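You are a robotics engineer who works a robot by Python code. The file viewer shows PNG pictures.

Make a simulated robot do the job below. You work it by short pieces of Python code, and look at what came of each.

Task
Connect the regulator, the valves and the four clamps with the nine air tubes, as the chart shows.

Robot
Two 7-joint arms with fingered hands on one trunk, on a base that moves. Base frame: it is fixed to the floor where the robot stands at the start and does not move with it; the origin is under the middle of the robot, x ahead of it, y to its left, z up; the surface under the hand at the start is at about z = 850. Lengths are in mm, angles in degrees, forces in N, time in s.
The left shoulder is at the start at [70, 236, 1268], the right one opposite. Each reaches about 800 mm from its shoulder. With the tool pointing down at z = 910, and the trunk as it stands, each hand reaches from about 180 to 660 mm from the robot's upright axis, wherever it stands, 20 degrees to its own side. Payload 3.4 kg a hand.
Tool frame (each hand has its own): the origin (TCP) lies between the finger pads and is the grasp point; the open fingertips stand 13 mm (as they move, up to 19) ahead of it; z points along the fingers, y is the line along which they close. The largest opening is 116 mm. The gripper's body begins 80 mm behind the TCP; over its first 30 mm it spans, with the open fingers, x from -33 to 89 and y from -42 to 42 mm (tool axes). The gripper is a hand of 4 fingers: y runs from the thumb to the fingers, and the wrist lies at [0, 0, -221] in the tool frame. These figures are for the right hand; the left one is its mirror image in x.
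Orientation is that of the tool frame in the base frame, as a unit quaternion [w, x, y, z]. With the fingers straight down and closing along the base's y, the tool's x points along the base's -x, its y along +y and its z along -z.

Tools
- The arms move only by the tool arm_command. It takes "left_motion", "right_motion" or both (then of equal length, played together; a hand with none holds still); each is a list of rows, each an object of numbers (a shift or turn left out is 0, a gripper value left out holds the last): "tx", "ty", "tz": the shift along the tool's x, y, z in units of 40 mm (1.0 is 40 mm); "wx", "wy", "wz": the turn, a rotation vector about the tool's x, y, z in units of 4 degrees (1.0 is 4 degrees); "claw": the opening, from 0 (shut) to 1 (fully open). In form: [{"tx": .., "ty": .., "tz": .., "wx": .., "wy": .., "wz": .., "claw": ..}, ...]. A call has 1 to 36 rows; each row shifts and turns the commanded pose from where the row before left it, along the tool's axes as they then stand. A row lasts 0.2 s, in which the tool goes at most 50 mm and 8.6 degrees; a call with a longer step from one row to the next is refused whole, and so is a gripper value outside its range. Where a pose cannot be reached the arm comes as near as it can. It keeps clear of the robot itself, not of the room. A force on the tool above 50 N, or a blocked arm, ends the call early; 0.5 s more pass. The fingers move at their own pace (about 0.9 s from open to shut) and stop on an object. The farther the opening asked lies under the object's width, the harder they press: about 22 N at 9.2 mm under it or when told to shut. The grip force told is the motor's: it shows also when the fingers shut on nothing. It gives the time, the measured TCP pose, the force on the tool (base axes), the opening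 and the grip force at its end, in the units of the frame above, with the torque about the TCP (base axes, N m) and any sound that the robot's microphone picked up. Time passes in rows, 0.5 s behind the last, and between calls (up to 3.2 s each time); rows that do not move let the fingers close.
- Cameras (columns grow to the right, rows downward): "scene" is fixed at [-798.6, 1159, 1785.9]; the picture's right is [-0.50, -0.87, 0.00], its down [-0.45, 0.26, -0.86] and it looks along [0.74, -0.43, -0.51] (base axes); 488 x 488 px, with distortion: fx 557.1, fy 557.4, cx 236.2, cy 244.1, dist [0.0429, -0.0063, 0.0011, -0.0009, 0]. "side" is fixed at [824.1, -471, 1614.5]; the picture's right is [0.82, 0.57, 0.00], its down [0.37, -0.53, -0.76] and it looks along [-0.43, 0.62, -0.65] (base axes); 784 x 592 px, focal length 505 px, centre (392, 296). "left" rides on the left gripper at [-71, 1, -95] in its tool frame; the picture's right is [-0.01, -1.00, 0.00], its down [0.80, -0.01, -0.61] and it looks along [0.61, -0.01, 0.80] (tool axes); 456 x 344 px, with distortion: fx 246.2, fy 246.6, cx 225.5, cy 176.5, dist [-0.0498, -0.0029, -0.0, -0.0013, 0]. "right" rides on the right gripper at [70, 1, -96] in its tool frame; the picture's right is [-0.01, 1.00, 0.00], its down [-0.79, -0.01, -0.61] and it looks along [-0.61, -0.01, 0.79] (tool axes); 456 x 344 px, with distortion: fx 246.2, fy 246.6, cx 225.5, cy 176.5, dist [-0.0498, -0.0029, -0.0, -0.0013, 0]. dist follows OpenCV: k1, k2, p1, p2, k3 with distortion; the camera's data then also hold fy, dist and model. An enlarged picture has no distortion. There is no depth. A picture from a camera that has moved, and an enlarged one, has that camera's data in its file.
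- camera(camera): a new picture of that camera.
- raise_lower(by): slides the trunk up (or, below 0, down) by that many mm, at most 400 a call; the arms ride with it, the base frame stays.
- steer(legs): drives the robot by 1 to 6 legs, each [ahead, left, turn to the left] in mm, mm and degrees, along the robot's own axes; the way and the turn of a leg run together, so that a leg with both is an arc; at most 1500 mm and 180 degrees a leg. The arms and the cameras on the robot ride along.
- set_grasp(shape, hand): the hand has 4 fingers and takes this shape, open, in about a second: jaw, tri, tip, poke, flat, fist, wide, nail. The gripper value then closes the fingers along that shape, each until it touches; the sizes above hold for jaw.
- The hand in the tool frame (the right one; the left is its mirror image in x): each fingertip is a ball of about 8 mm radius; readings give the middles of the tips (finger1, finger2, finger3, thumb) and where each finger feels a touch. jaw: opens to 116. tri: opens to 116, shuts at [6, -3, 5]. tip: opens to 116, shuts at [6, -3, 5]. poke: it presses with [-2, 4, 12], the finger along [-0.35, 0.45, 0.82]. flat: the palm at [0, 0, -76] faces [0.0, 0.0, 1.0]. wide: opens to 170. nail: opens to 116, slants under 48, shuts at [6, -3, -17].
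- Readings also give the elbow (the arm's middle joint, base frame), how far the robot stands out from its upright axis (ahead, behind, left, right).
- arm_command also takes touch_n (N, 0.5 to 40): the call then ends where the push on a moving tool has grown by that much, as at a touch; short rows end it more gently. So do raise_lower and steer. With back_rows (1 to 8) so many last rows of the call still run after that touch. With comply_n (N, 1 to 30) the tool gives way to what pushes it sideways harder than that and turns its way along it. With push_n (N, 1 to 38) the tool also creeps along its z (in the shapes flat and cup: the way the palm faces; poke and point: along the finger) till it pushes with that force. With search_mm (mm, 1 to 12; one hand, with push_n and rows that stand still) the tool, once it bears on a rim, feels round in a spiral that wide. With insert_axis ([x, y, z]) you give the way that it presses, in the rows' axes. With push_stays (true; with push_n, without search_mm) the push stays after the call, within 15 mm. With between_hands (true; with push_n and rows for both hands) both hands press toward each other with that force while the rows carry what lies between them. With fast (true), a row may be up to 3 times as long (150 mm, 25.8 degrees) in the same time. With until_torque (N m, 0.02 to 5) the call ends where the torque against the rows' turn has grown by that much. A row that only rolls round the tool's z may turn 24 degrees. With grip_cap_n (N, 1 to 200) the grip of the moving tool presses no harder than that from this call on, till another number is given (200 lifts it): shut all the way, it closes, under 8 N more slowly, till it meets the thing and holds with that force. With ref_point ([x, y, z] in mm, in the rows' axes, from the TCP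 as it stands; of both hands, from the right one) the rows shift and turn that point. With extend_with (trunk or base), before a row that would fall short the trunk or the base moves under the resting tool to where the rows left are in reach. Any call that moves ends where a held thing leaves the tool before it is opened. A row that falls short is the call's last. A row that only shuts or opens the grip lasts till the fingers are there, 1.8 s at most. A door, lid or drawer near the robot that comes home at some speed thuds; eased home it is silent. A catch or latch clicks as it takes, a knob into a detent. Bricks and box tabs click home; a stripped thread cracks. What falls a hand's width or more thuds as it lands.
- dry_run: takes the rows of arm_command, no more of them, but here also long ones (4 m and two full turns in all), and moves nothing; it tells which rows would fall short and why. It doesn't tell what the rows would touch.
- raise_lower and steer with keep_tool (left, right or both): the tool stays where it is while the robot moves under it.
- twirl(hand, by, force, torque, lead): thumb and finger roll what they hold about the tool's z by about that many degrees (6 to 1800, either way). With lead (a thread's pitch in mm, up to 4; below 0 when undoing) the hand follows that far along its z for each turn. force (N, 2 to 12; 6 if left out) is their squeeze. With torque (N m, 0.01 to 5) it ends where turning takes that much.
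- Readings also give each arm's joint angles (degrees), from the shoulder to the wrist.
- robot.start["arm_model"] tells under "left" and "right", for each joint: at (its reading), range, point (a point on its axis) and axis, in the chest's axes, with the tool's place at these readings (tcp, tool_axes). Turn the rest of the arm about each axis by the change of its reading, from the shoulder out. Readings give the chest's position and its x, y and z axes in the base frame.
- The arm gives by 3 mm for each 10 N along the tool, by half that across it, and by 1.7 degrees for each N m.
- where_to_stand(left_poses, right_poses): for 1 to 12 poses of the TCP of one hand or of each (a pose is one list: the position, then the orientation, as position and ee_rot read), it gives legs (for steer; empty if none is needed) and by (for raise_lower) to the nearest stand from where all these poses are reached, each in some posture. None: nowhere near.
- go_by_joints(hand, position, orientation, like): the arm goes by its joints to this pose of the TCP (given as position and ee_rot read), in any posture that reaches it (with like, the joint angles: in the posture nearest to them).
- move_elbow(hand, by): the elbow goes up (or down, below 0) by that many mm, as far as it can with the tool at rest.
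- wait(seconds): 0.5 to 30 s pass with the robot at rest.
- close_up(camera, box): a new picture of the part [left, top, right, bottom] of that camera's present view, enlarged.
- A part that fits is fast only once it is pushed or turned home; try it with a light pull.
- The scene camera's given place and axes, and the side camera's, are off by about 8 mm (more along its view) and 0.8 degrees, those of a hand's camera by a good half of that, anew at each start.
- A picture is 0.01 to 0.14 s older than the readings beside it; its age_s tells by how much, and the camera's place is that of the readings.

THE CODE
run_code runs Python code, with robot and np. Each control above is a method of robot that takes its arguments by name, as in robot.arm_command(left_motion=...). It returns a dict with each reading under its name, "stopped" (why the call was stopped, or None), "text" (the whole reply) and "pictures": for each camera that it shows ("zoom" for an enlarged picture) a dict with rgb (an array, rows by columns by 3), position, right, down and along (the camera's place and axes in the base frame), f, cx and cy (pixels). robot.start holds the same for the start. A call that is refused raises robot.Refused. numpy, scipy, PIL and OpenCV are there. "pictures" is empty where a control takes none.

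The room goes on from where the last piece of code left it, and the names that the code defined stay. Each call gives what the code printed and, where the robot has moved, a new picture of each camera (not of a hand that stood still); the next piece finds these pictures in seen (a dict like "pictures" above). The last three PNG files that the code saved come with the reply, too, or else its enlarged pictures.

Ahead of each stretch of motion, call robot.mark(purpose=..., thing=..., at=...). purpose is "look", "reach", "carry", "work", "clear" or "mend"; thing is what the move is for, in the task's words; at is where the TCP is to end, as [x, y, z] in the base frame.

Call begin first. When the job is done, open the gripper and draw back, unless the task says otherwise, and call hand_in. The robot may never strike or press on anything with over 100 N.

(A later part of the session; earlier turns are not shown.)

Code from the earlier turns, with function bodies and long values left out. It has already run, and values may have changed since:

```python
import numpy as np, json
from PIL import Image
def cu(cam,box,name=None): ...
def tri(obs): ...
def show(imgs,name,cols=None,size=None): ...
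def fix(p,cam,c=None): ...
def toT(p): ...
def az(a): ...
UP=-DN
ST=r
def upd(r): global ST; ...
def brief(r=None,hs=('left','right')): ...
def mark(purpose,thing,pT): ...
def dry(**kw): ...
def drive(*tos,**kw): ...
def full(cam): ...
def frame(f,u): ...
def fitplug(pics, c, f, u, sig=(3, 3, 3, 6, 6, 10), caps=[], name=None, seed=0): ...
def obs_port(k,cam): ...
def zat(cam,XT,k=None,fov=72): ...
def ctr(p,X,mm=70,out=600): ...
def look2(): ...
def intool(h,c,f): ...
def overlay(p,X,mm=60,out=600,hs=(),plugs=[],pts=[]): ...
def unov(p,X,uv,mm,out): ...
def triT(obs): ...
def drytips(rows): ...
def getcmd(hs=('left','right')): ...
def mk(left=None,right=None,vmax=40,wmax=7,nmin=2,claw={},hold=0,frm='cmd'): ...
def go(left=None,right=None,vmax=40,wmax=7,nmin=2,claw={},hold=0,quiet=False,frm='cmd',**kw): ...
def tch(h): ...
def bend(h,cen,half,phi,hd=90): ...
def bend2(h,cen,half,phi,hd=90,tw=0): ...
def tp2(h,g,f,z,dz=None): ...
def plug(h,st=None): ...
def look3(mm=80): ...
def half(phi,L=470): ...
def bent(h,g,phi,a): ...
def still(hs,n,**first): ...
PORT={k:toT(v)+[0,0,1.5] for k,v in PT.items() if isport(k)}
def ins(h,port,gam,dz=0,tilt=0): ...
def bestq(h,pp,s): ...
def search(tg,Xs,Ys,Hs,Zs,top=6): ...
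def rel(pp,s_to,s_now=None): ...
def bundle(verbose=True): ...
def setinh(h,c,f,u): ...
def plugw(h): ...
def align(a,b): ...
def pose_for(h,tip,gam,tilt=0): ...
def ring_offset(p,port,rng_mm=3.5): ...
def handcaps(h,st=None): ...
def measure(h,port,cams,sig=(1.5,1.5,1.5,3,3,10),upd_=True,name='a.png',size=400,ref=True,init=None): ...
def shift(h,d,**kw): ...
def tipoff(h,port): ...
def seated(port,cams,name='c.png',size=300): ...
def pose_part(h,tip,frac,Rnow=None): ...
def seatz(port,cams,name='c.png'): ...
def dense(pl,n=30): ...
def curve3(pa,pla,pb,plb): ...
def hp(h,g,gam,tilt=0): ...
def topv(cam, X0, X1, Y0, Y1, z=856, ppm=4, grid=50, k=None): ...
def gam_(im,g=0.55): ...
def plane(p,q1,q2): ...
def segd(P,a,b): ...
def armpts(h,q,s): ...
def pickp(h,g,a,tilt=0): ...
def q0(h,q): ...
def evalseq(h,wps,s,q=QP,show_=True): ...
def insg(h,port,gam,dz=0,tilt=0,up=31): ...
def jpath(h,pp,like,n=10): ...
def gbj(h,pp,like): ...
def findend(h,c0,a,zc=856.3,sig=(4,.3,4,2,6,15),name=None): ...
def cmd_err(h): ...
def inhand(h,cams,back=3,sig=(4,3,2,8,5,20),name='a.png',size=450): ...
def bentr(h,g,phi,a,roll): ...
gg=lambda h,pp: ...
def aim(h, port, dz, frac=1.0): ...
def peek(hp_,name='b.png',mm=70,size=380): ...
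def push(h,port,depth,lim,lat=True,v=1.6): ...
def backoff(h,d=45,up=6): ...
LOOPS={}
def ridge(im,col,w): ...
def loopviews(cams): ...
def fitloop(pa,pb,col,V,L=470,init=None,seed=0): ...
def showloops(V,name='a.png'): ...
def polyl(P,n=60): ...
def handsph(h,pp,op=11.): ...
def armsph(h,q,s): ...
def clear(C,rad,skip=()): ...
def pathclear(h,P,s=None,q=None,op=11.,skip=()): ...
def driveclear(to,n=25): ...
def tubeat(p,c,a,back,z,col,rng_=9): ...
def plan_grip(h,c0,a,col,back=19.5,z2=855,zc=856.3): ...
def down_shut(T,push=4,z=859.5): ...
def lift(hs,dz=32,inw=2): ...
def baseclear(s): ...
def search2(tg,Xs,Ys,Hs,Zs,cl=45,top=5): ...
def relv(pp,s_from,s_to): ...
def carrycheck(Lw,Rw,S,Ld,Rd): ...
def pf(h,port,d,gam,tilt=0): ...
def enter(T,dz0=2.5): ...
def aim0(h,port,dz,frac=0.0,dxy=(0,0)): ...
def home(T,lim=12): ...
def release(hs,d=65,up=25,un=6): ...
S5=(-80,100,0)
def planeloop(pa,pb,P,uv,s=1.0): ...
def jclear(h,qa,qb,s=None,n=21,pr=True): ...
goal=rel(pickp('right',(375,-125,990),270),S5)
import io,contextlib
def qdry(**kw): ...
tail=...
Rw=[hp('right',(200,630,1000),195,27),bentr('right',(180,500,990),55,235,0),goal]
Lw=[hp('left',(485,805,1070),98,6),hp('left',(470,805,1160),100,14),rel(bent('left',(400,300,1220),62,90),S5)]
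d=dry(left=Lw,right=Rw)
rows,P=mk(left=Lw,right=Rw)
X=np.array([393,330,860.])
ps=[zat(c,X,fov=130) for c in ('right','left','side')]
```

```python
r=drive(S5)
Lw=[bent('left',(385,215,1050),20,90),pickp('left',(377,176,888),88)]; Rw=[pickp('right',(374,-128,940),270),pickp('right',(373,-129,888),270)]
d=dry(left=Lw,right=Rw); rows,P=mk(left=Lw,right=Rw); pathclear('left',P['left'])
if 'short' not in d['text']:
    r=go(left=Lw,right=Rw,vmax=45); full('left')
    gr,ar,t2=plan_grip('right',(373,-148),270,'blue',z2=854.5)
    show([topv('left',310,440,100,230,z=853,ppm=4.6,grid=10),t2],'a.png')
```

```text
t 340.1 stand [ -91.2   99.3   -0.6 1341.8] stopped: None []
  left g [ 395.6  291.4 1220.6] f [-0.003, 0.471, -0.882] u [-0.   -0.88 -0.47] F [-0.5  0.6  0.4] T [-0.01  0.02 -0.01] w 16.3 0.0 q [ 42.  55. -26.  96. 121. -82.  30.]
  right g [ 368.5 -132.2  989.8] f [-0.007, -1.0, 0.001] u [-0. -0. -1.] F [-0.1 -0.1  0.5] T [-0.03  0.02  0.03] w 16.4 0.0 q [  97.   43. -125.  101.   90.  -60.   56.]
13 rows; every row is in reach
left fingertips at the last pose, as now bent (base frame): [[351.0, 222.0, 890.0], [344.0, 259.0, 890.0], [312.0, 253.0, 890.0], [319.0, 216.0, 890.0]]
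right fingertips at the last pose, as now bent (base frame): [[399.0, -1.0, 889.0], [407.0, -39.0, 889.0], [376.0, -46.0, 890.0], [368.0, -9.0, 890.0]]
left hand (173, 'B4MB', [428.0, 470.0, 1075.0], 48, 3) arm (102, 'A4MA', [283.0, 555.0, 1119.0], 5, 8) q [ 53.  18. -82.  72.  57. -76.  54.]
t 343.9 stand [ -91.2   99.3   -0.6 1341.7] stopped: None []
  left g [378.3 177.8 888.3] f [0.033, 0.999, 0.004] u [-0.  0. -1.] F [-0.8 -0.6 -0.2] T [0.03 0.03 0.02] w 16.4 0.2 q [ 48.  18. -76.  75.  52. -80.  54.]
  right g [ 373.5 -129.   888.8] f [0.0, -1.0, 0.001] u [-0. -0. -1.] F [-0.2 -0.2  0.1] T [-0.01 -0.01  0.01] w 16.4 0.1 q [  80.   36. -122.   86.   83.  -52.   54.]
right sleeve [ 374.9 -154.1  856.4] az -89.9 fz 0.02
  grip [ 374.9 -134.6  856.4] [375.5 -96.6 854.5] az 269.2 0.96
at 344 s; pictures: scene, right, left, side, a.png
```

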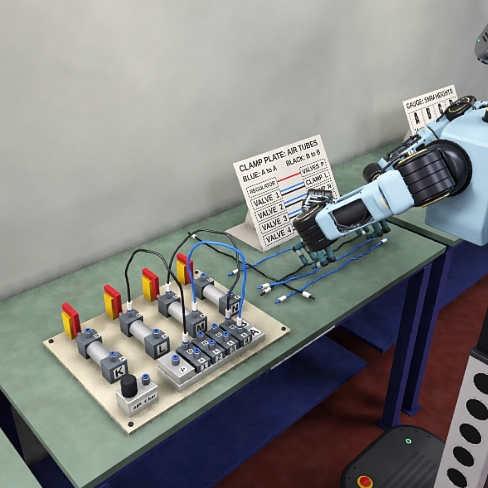

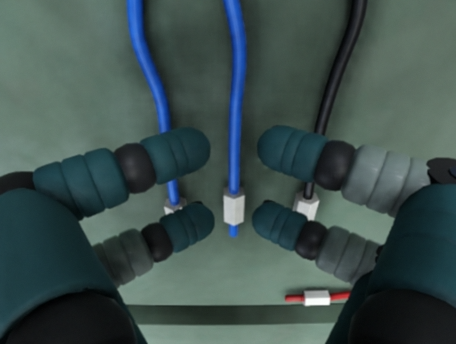

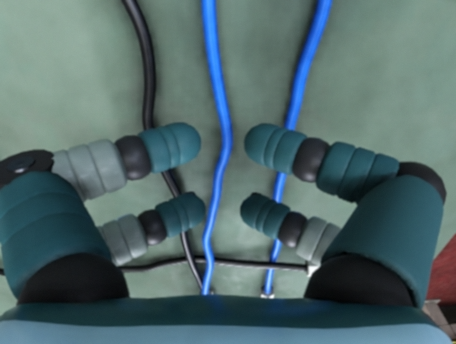

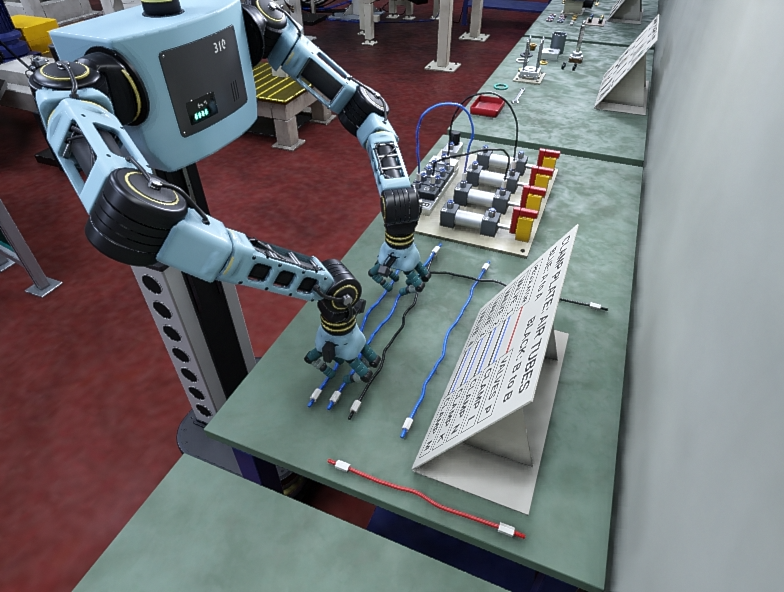

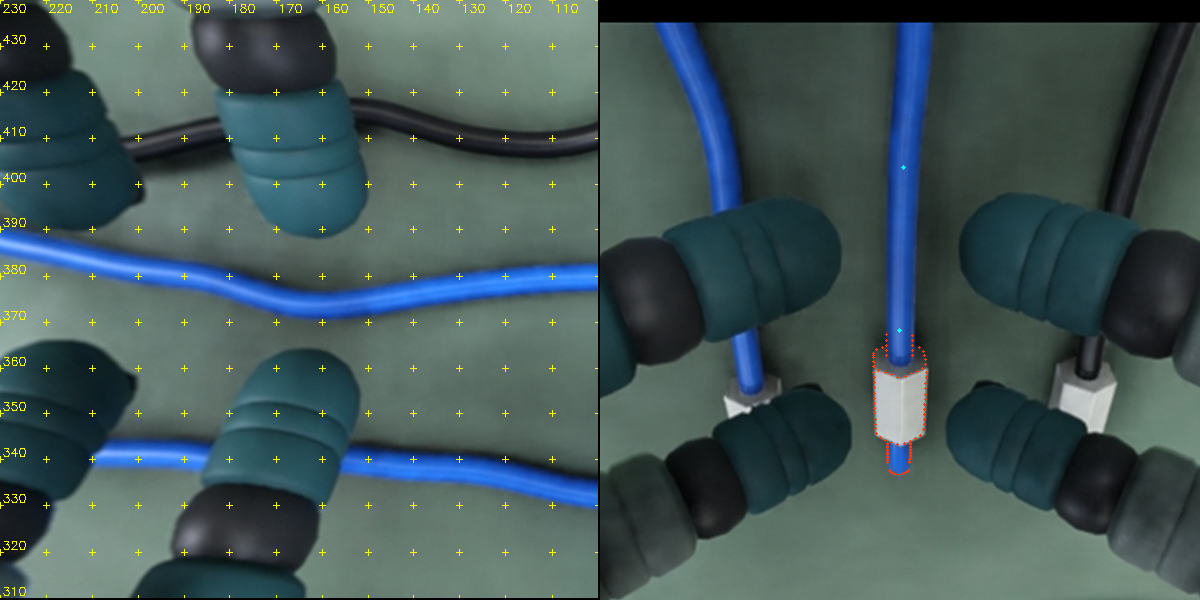

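```python
r=down_shut({'left':((377,178),88.5),'right':(gr,ar)})
mark('carry','blue air tube (lay it aside, off the black ones)',pickp('right',(233,-150,860),270)[0])
r=go(left=[pickp('left',(377,176,885),88.5),pickp('left',(372,172,995),89)],right=[pickp('right',(375,-134,880),ar),pickp('right',(370,-132,955),270)],vmax=18)
full('side');full('scene'); a=cu('side',[330,200,500,330],'a.png'); b=cu('scene',[220,200,380,330],'b.png')
```

```text
t 348.3 stand [ -91.2   99.3   -0.6 1342.3] stopped: None ['left_touch: [-, [17.5, 1.7, -10.9], [18.3, -2.1, -11.3], -]', 'right_touch: [-, [-21.5, 3.6, -13.0], [-21.9, -3.1, -14.9], -]']
  left g [376.6 178.9 857.3] f [0.026, 1.0, 0.005] u [-0.  0. -1.] F [ 0.1 -0.3  3.1] T [ 0.07 -0.01  0.  ] w 0.0 21.8 q [ 46.  16. -77.  68.  51. -75.  52.]
  right g [ 373.5 -135.1  857. ] f [-0.012, -1.0, -0.004] u [-0.  0. -1.] F [0.2 0.2 3.2] T [-0.01  0.02  0.04] w 0.0 21.7 q [  75.   34. -122.   79.   83.  -49.   52.]
t 351.0 stand [ -91.2   99.3   -0.6 1343.1] stopped: None ['right_touch: [-, [-23.2, 3.4, -14.9], [-22.8, -3.1, -15.0], -]']
  left g [373.  172.7 995.2] f [0.016, 1.0, 0.0] u [ 0.  0. -1.] F [-0.8  0.6 -0.2] T [-0.01 -0.02  0.01] w 0.0 21.3 q [ 53.  22. -69.  91.  56. -94.  60.]
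  right g [ 369.1 -132.2  955.2] f [-0.003, -1.0, -0.003] u [-0.  0. -1.] F [-1.1 -0.   0. ] T [ 0.01 -0.03  0.  ] w 0.0 10.0 q [  88.   43. -120.   96.   84.  -59.   55.]
at 352 s; pictures: scene, right, left, side, a.png, b.png
```

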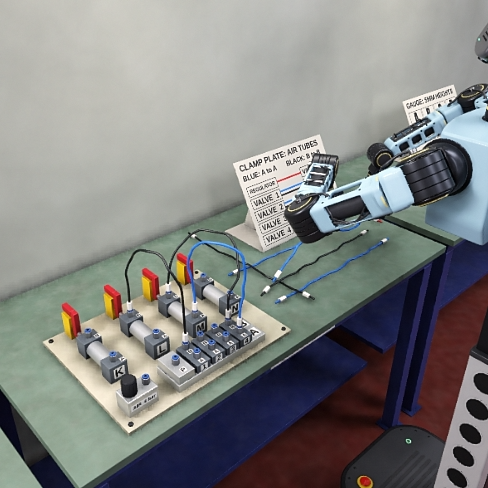

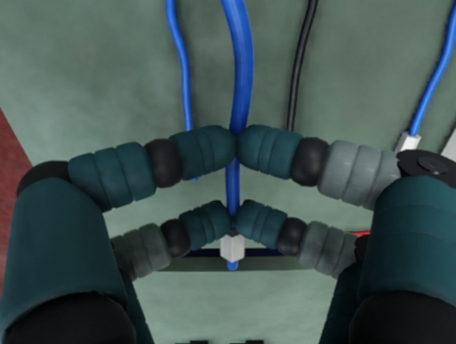

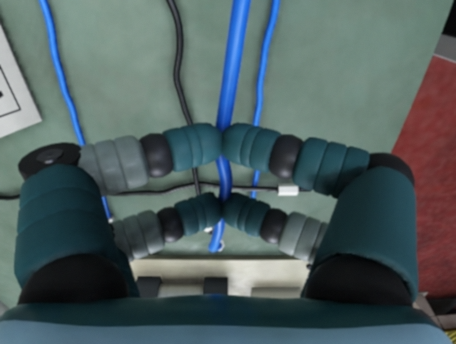

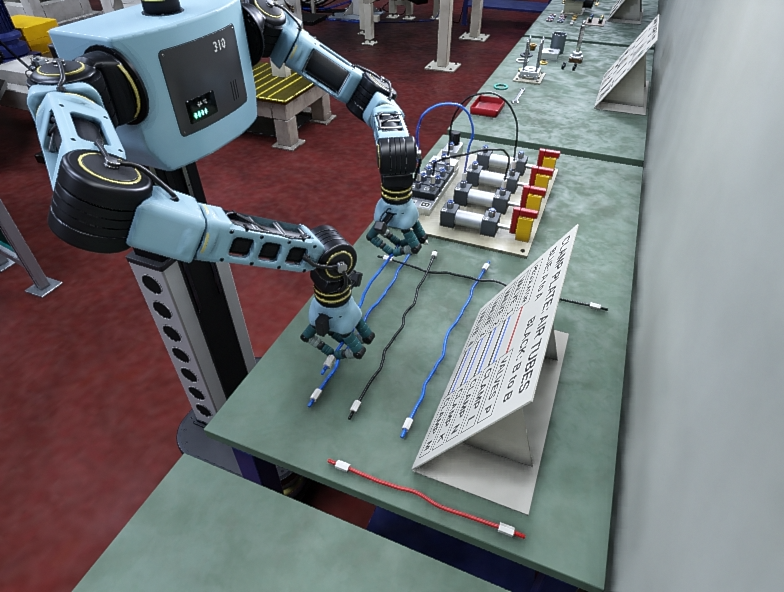

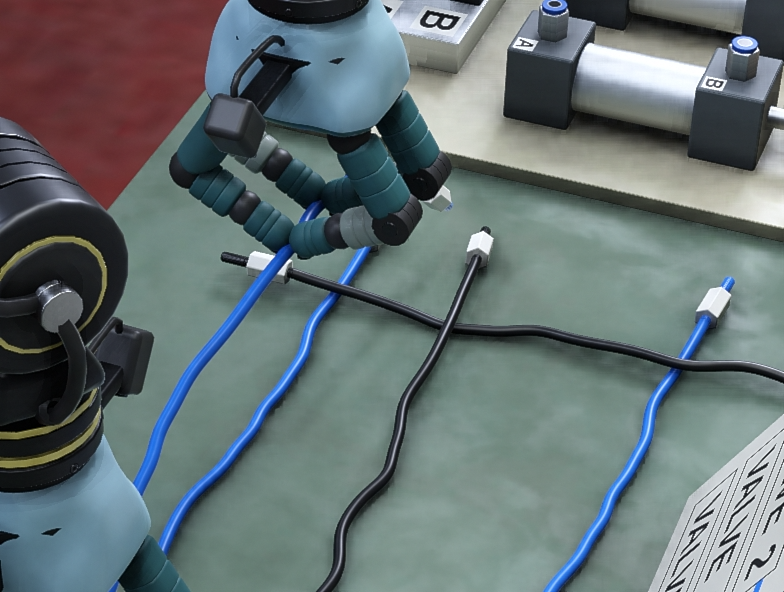

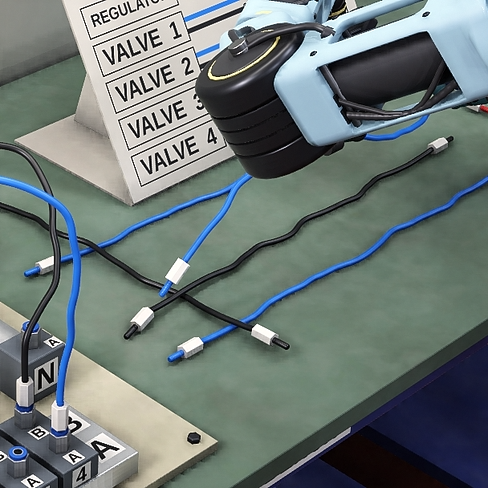

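```python
X,res=tri([(fix(a,'side'),449,207),(fix(b,'scene'),164,293)]); print('tip',toT(X).round(),res)
Lw=[pickp('left',(245,170,990),91),pickp('left',(232,158,920),92),pickp('left',(231,152,859.5),92)]
Rw=[pickp('right',(245,-134,950),270),pickp('right',(236,-152,900),271),pickp('right',(235,-159,859.5),271)]
d=dry(left=Lw,right=Rw)
if 'short' not in d['text']:
    r=go(left=Lw,right=Rw,vmax=24)
    Image.fromarray(topv('scene',190,450,100,420,ppm=2.5)).save('a.png')
```

```text
tip [384. 324. 891.] [0.5161838269577176, 0.516183826957806]
9 rows; every row is in reach
left fingertips at the last pose, as now bent (base frame): [[208.0, 164.0, 862.0], [198.0, 201.0, 861.0], [185.0, 197.0, 861.0], [195.0, 161.0, 861.0]]
right fingertips at the last pose, as now bent (base frame): [[263.0, -64.0, 862.0], [272.0, -101.0, 862.0], [257.0, -105.0, 862.0], [249.0, -68.0, 862.0]]
t 354.9 stand [ -91.2   99.3   -0.6 1340.8] stopped: None ['right_touch: [-, [-23.5, 2.3, -14.4], [-22.7, -4.0, -15.5], -]']
  left g [230.7 152.8 859.9] f [-0.034, 0.999, 0.006] u [-0.    0.01 -1.  ] F [0.6 0.6 0.6] T [-0.02  0.01  0.02] w 0.0 21.3 q [ 36.  24. -84.  99.  39. -82.  78.]
  right g [ 236.1 -159.3  860.6] f [0.016, -1.0, -0.002] u [-0.  0. -1.] F [-0.3  0.1 -0.3] T [-0.03  0.01  0.01] w 0.0 10.1 q [  72.   54. -125.  112.   55.  -51.   72.]
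at 355 s; pictures: scene, right, left, side, a.png
```

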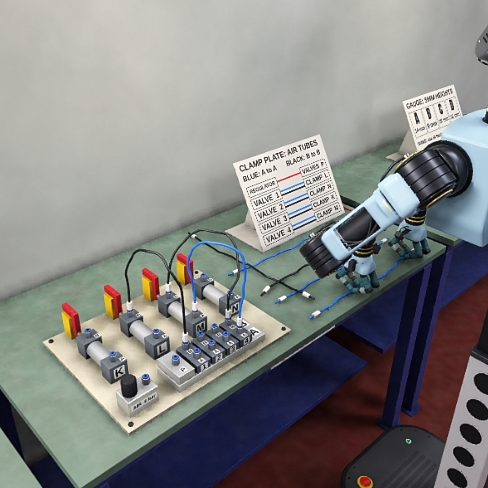

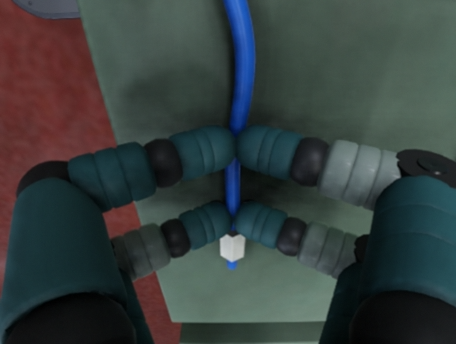

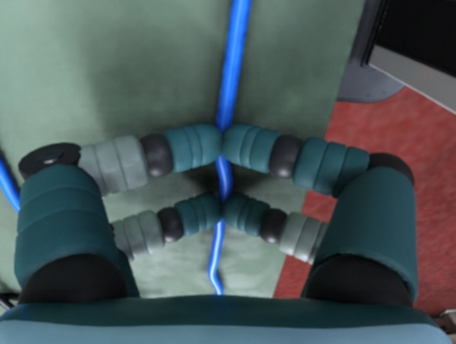

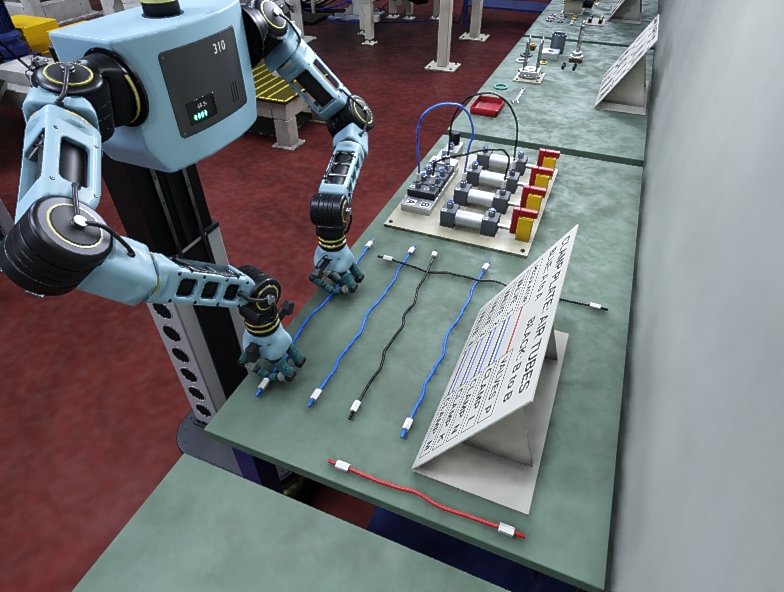

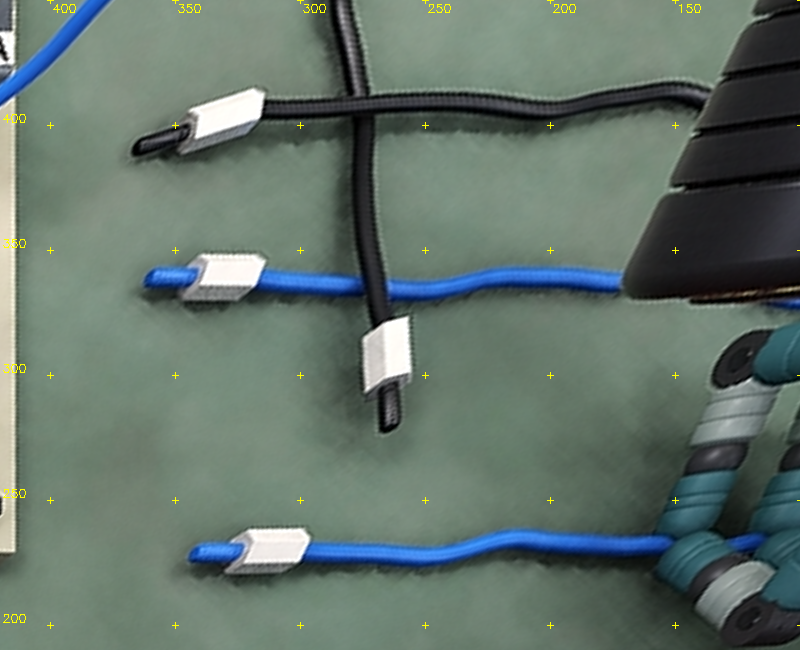

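```python
mark('reach','black air tube',pickp('right',(416,-136,857),270)[0])
upd(robot.arm_command(**still(['left','right'],1,claw=0.2)))
Lw=[pickp('left',(233,156,895),92),pickp('left',(330,240,935),94),pickp('left',(402,300,890),96)]
Rw=[pickp('right',(237,-158,895),271),pickp('right',(330,-148,930),270),pickp('right',(417,-139,888),270)]
d=dry(left=Lw,right=Rw); rows,P=mk(left=Lw,right=Rw); pathclear('left',P['left'])
if 'short' not in d['text']:
    r=go(left=Lw,right=Rw,vmax=38); full('left')
    gr,ar,t2=plan_grip('right',(418,-158),270,'black',z2=854.5)
    cc,ff,uu,p=findend('left',(398,335),100)
    show([topv('left',340,470,230,370,z=857,ppm=4.6,grid=10),t2],'a.png')
```

```text
10 rows; every row is in reach
left fingertips at the last pose, as now bent (base frame): [[356.0, 353.0, 892.0], [343.0, 389.0, 892.0], [306.0, 376.0, 893.0], [319.0, 340.0, 892.0]]
right fingertips at the last pose, as now bent (base frame): [[448.0, -1.0, 890.0], [456.0, -38.0, 890.0], [417.0, -47.0, 890.0], [409.0, -10.0, 889.0]]
left hand (141, 'B4MB', [414.0, 469.0, 1068.0], 43, 10) arm (99, 'A4MA', [281.0, 553.0, 1114.0], 5, 7) q [ 51.  33. -76.  75.  61. -74.  48.]
t 359.0 stand [ -91.2   99.3   -0.6 1341.3] stopped: None []
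  left g [401.3 300.9 890.3] f [-0.103, 0.995, -0.0] u [ 0. -0. -1.] F [ 1.  -0.9  0.5] T [-0.02 -0.07  0.04] w 22.7 0.1 q [ 48.  34. -71.  78.  57. -76.  48.]
  right g [ 415.2 -139.   888.1] f [-0.004, -1.0, -0.0] u [-0.  0. -1.] F [ 0.5 -0.   0. ] T [ 0.02 -0.    0.01] w 23.9 0.0 q [  74.   33. -112.   72.   85.  -57.   43.]
right sleeve [ 418.3 -156.5  856.3] az -89.3 fz 0.0
  grip [ 418.  -137.   856.3] [417.7 -99.  854.5] az 270.4 0.79
left sleeve [397.6 338.3 856.3] az 101.0 fz -0.16
at 359 s; pictures: scene, right, left, side, a.png
```

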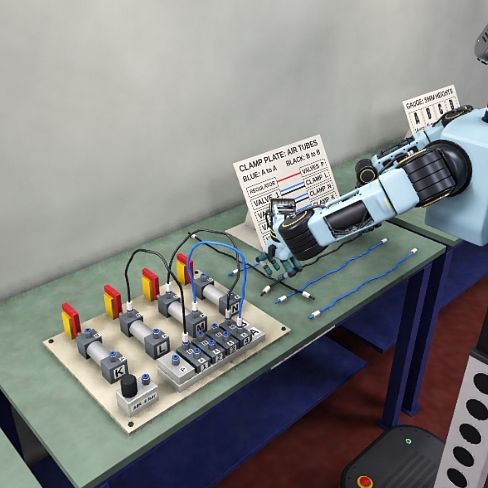

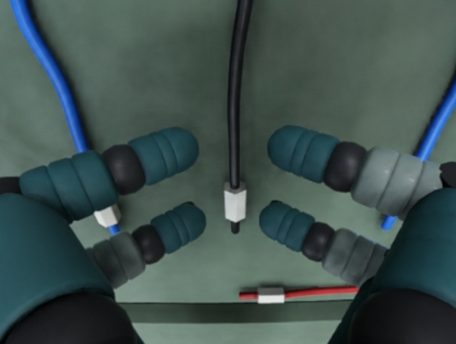

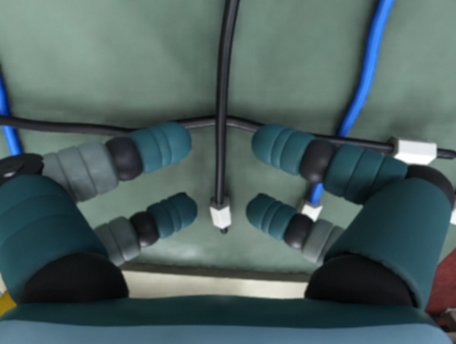

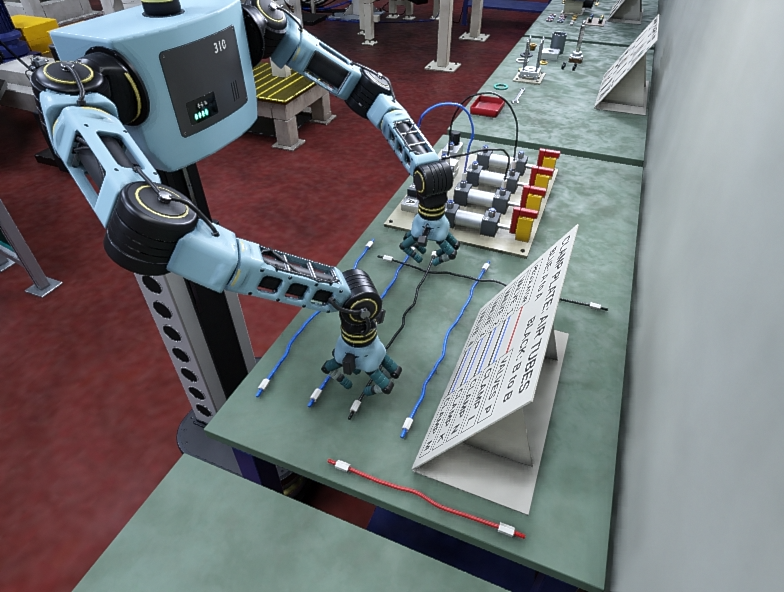

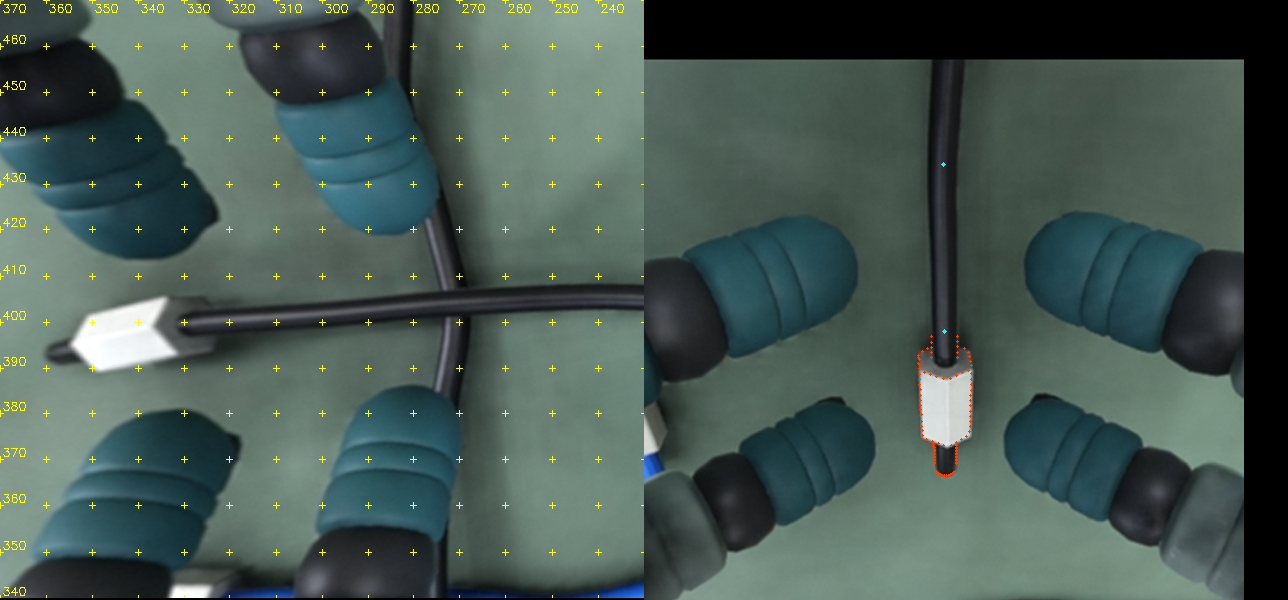

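```python
r=down_shut({'right':(gr+[0.8,0,0],ar)})
r=go(right=[pickp('right',(418.5,-140,868),ar),pickp('right',(418.5,-163,880),ar)],vmax=9)
gl,al,t1=plan_grip('left',(400,313),98,'black',z2=858.5)
show([topv('left',340,470,230,370,z=854,ppm=4.6,grid=10),t1],'a.png')
```

```text
t 363.1 stand [ -91.2   99.3   -0.6 1340.9] stopped: None ['right_touch: [-, [-19.2, 2.5, -11.2], [-22.3, -1.6, -16.8], -]']
  right g [ 418.1 -137.1  857.3] f [0.006, -1.0, -0.002] u [-0.  0. -1.] F [0.  0.1 2.7] T [ 0.01 -0.01  0.  ] w 0.0 9.4 q [  70.   29. -112.   65.   86.  -54.   40.]
t 365.0 stand [ -91.2   99.3   -0.6 1341. ] stopped: None []
  right g [ 418.3 -163.1  880.9] f [0.006, -1.0, -0.002] u [-0.  0. -1.] F [-0.4 -0.  -1. ] T [-0.02  0.   -0.02] w 0.0 10.1 q [  73.   35. -112.   71.   86.  -56.   38.]
left sleeve [400.2 310.9 856.2] az 98.2 fz -0.21
  grip [403.  291.6 856.2] [406.6 253.8 858.5] az 95.5 0.66
at 367 s; pictures: scene, right, side, a.png
```

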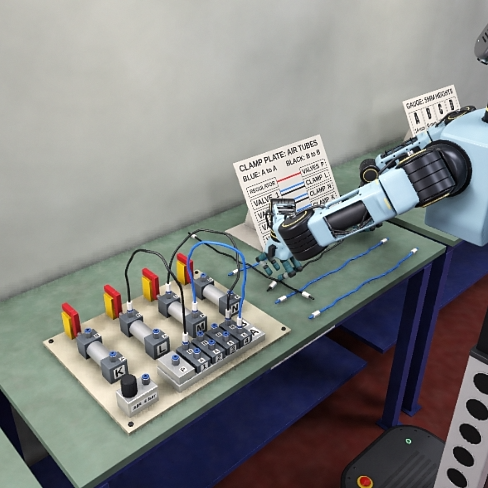

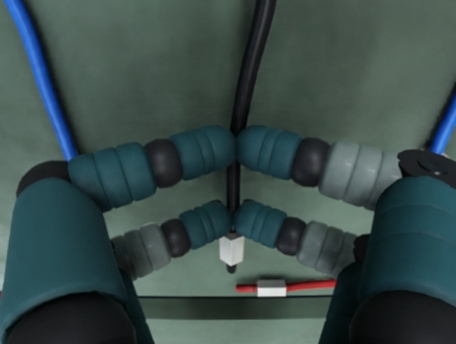

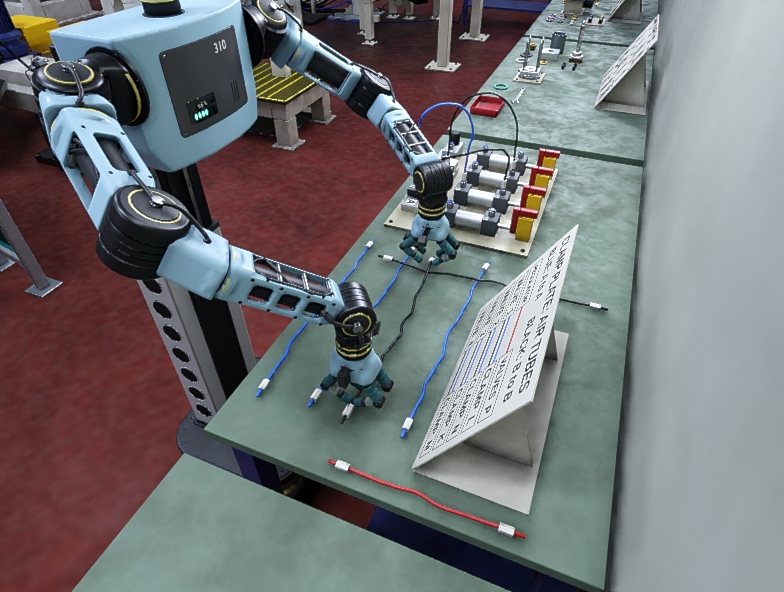

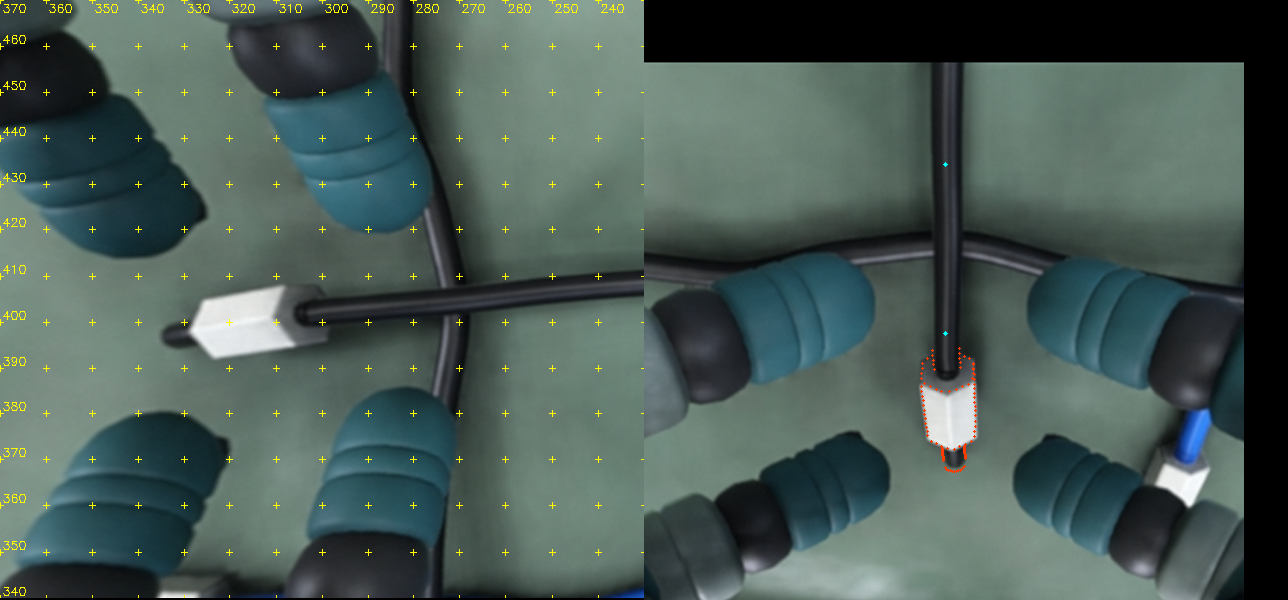

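```python
r=down_shut({'left':((402.6,292.0),95.5)})
r=lift(['left'],30)
full('side');full('scene')
t=inhand('left',('left','side','scene'),back=19,sig=(2,2,1.5,7,5,20),name=None,size=400)+inhand('right',('right','side'),back=19,sig=(2,2,1.5,6,5,20),name=None,size=400); show(t,'a.png',cols=5); print(ST['left_fingertips'],ST['right_fingertips'])
def addsleeves():
    for k in list(LOOPS):
        pass
SLV=lambda ports:np.array([PORT[p]+[0,0,z] for p in ports for z in (2,8,14,20)])
def portclear(h,port,gam,tilt,op,ports,dz=0):
    C,rd=handsph(h,insg(h,port,gam,dz,tilt),op); S=SLV(ports); D=np.linalg.norm(C[:,None]-S[None],axis=2)-rd[:,None]-6.5
    return clear(C,rd)[:2],round(D.min()),ports[np.unravel_index(D.argmin(),D.shape)[1]//4]
for gam in range(135,171,5): print(gam,[portclear('right','B3',gam,5,op,['A4','B4','B1','MA']) for op in (0,7)],[portclear('right','B3',gam,5,0,['A4','B4','B1','MA'],dz)[0] for dz in (40,80,120,160)])
```

```text
t 374.8 stand [ -91.2   99.3   -0.6 1340.9] stopped: None ['left_touch: [-, -, -, [-16.9, -3.6, -8.5]]']
  left g [402.5 291.  856.3] f [-0.091, 0.996, -0.004] u [-0. -0. -1.] F [-0.3 -0.1  2.6] T [-0.07 -0.02 -0.03] w 0.2 22.2 q [ 46.  29. -72.  70.  56. -72.  46.]
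t 376.7 stand [ -91.2   99.3   -0.6 1341.9] stopped: None []
  left g [403.  289.4 884.3] f [-0.093, 0.996, -0.002] u [-0. -0. -1.] F [ 0.3 -0.4 -0.6] T [-0.04 -0.    0.01] w 0.1 13.2 q [ 47.  32. -71.  76.  56. -76.  48.]
left in hand [array([ 36.64,   1.8 , -10.06]), array([ 0.87,  0.07, -0.49])]
right in hand [array([-39.18,   0.22, -14.8 ]), array([-1.  ,  0.03,  0.05])]
[[-19.1, 10.4, -17.6], [18.5, 4.5, -19.6], [19.1, -4.0, -20.5], [-18.3, -9.0, -17.9]] [[18.5, 8.1, -16.7], [-18.6, 8.6, -16.8], [-18.8, -7.9, -17.0], [19.1, -7.0, -17.6]]
135 [((17, 'B1LB'), 16, 'A4'), ((14, 'A4MA'), 13, 'A4')] [(16, 'B1LB'), (17, 'B1LB'), (18, 'B1LB'), (18, 'A4MA')]
140 [((12, 'A4MA'), 12, 'A4'), ((10, 'A4MA'), 9, 'A4')] [(15, 'A4MA'), (17, 'B1LB'), (19, 'B1LB'), (17, 'A4MA')]
145 [((7, 'A4MA'), 7, 'A4'), ((5, 'A4MA'), 5, 'A4')] [(10, 'A4MA'), (14, 'A4MA'), (16, 'A4MA'), (17, 'A4MA')]
150 [((2, 'A4MA'), 3, 'A4'), ((0, 'A4MA'), 2, 'A4')] [(5, 'A4MA'), (9, 'A4MA'), (11, 'A4MA'), (15, 'A4MA')]
155 [((-3, 'A4MA'), -1, 'A4'), ((-5, 'A4MA'), -1, 'A4')] [(0, 'A4MA'), (4, 'A4MA'), (6, 'A4MA'), (9, 'A4MA')]
160 [((-8, 'A4MA'), -3, 'A4'), ((-8, 'A4MA'), -3, 'A4')] [(-4, 'A4MA'), (0, 'A4MA'), (1, 'A4MA'), (4, 'A4MA')]
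165 [((-10, 'A4MA'), -3, 'A4'), ((-8, 'A4MA'), -3, 'A4')] [(-7, 'A4MA'), (-3, 'A4MA'), (-4, 'A4MA'), (-1, 'A4MA')]
170 [((-6, 'A4MA'), -2, 'A4'), ((-7, 'A4MA'), -2, 'A4')] [(-5, 'A4MA'), (-3, 'A4MA'), (-9, 'A4MA'), (-6, 'A4MA')]
at 380 s; pictures: scene, left, side, a.png
```

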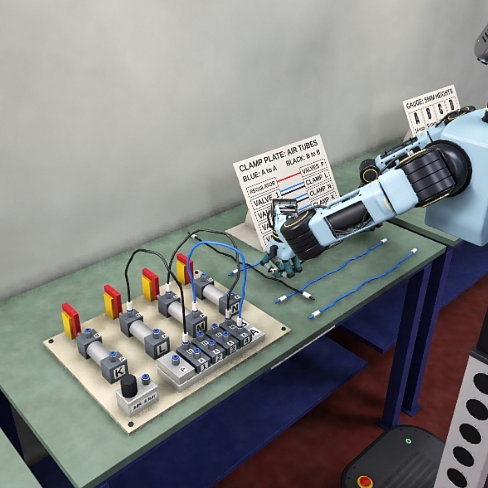

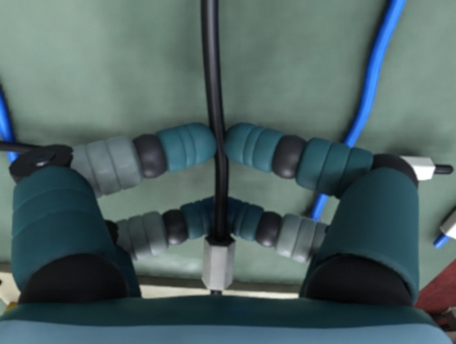

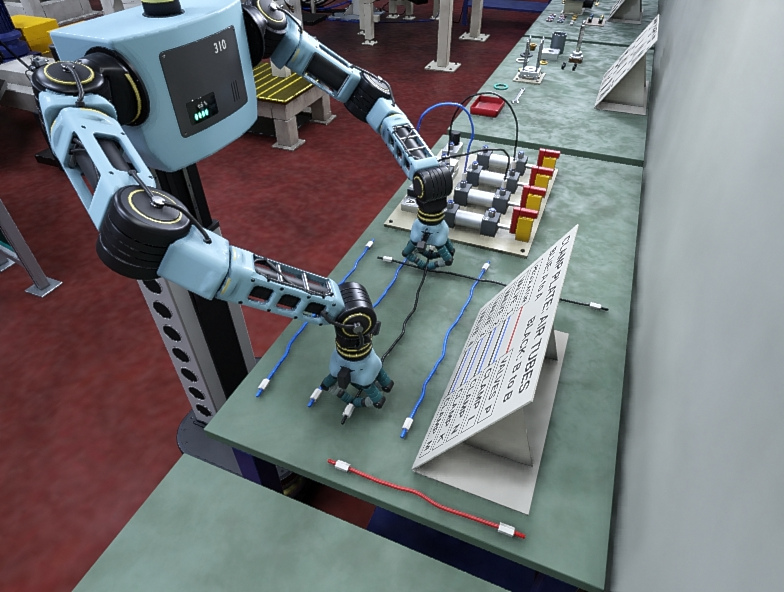

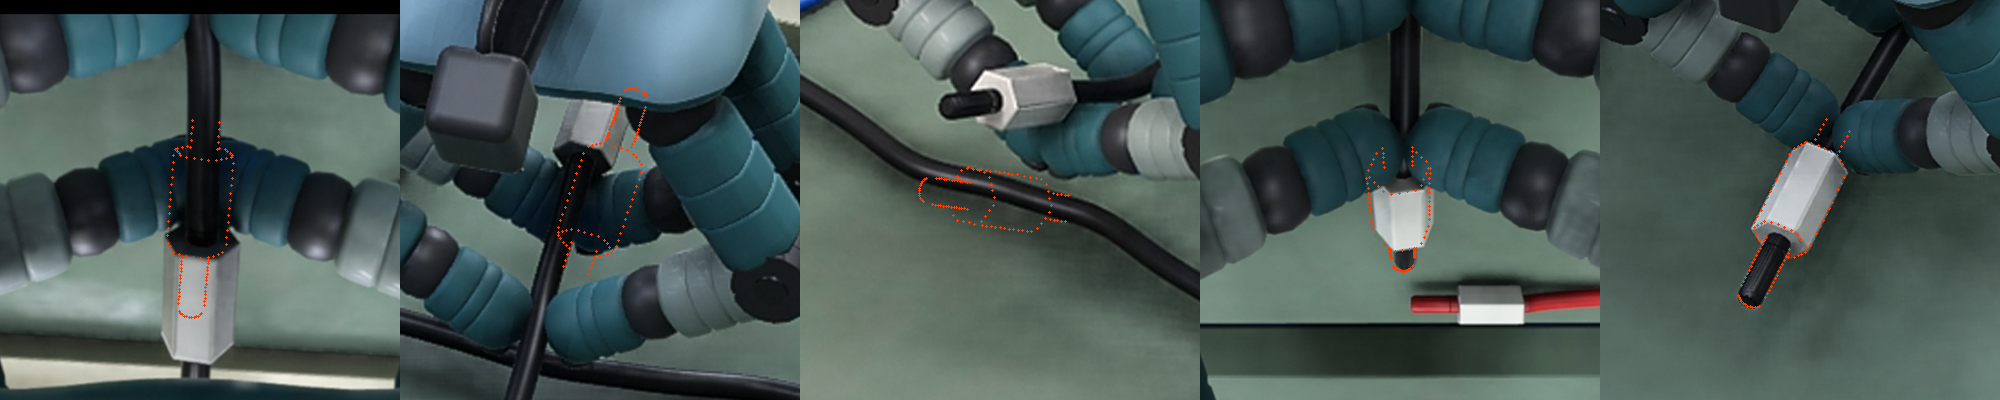

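```python
mark('mend','black air tube (grip its left end anew)',pickp('left',(408,215,857),94)[0])
Lw=[pickp('left',(407,225,882),94),pickp('left',(408,215,859),94)]; Rw=[pickp('right',(418,-228,884),ar),pickp('right',(417,-238,876),ar)]
d=dry(left=Lw,right=Rw)
if 'short' not in d['text']:
    r=go(left=Lw,right=Rw,vmax=20)
    r=upd(robot.arm_command(**still(['left'],2,claw=0.16))); brief(r,['left'])
    gl,al,t1=plan_grip('left',(406.5,234),96,'black',z2=854.5); full('side');full('scene')
    show([t1,overlay(zat('scene',gl,fov=120),gl,120,600)],'a.png')
```

```text
5 rows; every row is in reach
left fingertips at the last pose, as now bent (base frame): [[370.0, 267.0, 861.0], [354.0, 302.0, 864.0], [346.0, 299.0, 864.0], [353.0, 262.0, 861.0]]
right fingertips at the last pose, as now bent (base frame): [[459.0, -100.0, 878.0], [468.0, -137.0, 878.0], [452.0, -141.0, 878.0], [444.0, -104.0, 878.0]]
t 382.4 stand [ -91.2   99.3   -0.6 1341.4] stopped: None []
  left g [408.2 214.1 859.5] f [-0.066, 0.998, -0.004] u [ 0. -0. -1.] F [-0.7  0.5 -1. ] T [ 0.    0.   -0.01] w 0.1 22.1 q [ 47.  18. -73.  64.  52. -74.  49.]
  right g [ 417.3 -238.6  875.8] f [0.006, -1.0, -0.002] u [-0.  0. -1.] F [ 0.2 -0.8 -1. ] T [-0.   -0.02  0.03] w 0.0 10.1 q [  70.   43. -109.   67.   88.  -55.   27.]
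t 383.6 stand [ -91.2   99.3   -0.6 1341.4] stopped: None []
  left g [408.2 214.1 859.4] f [-0.066, 0.998, -0.004] u [ 0. -0. -1.] F [0.  0.5 0. ] T [-0.   -0.01  0.  ] w 18.4 0.1 q [ 47.  18. -73.  64.  52. -74.  49.]
left sleeve [409.4 232.1 856.2] az 93.9 fz 0.01
  grip [410.8 212.6 856.2] [414.1 174.8 854.5] az 95.0 0.69
at 385 s; pictures: scene, right, left, side, a.png
```

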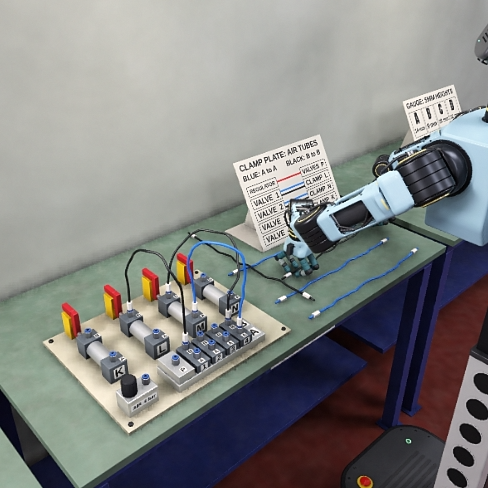

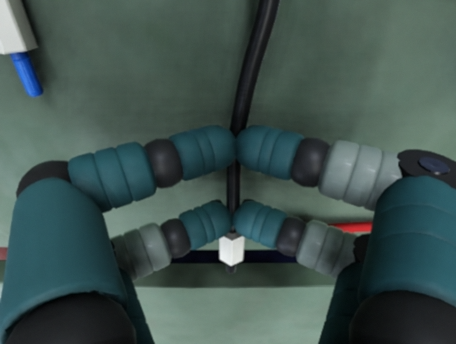

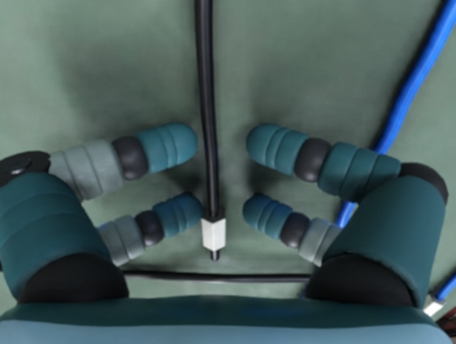

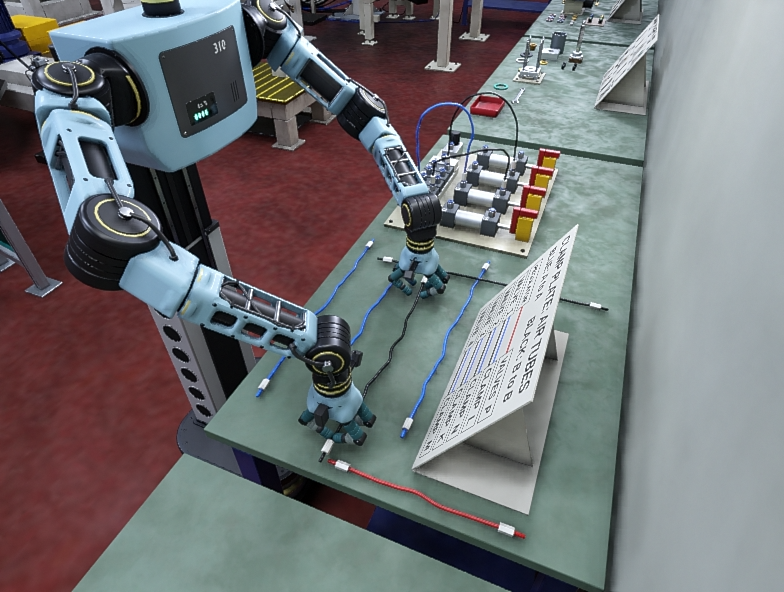

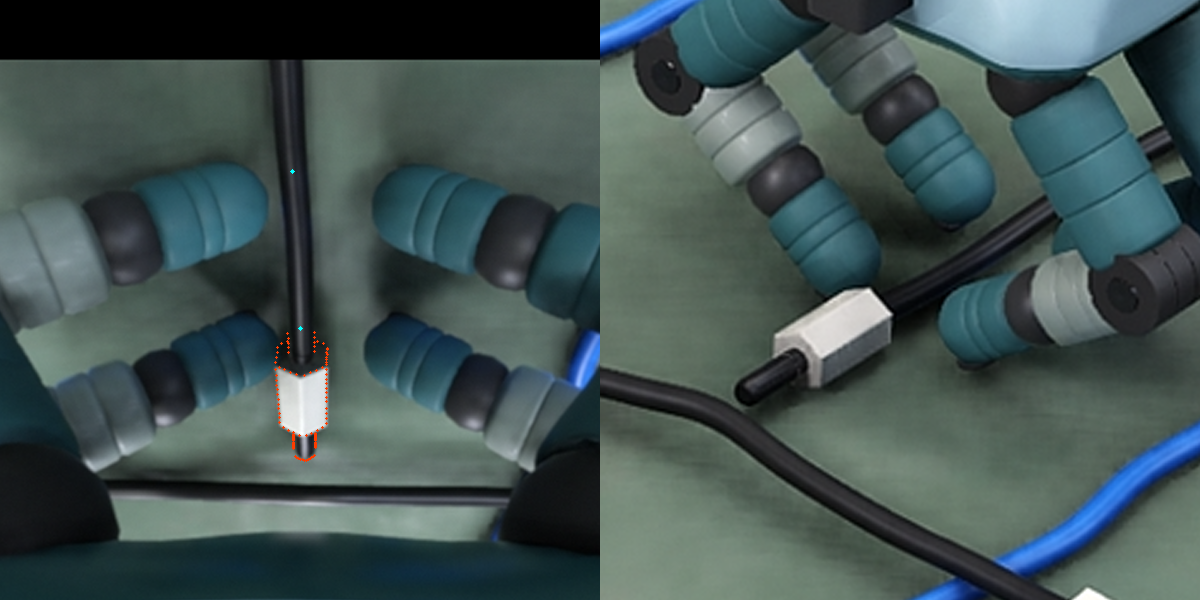

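```python
ps=zat('scene',gl,fov=120); cc,ff,uu,ti=fitplug([ps],np.array([409.4,232.1,856.2]),az(94),UP,sig=(4,.2,4,1,2,15)); off=cc-[409.4,232.1,856.2]; print(off.round(1))
pts=[np.r_[(gl+(np.array([414.1,174.8,0])-gl*[1,1,0])*t)[:2],z]+off for t in (0,.5,1) for z in (853,856,859,862)]
show([overlay(ps,gl-[0,15,0],80,700,plugs=[(cc,ff,uu)],pts=pts)],'a.png')
```

```text
[ 1.   0.7 -0. ]
at 388 s; pictures: a.png
```

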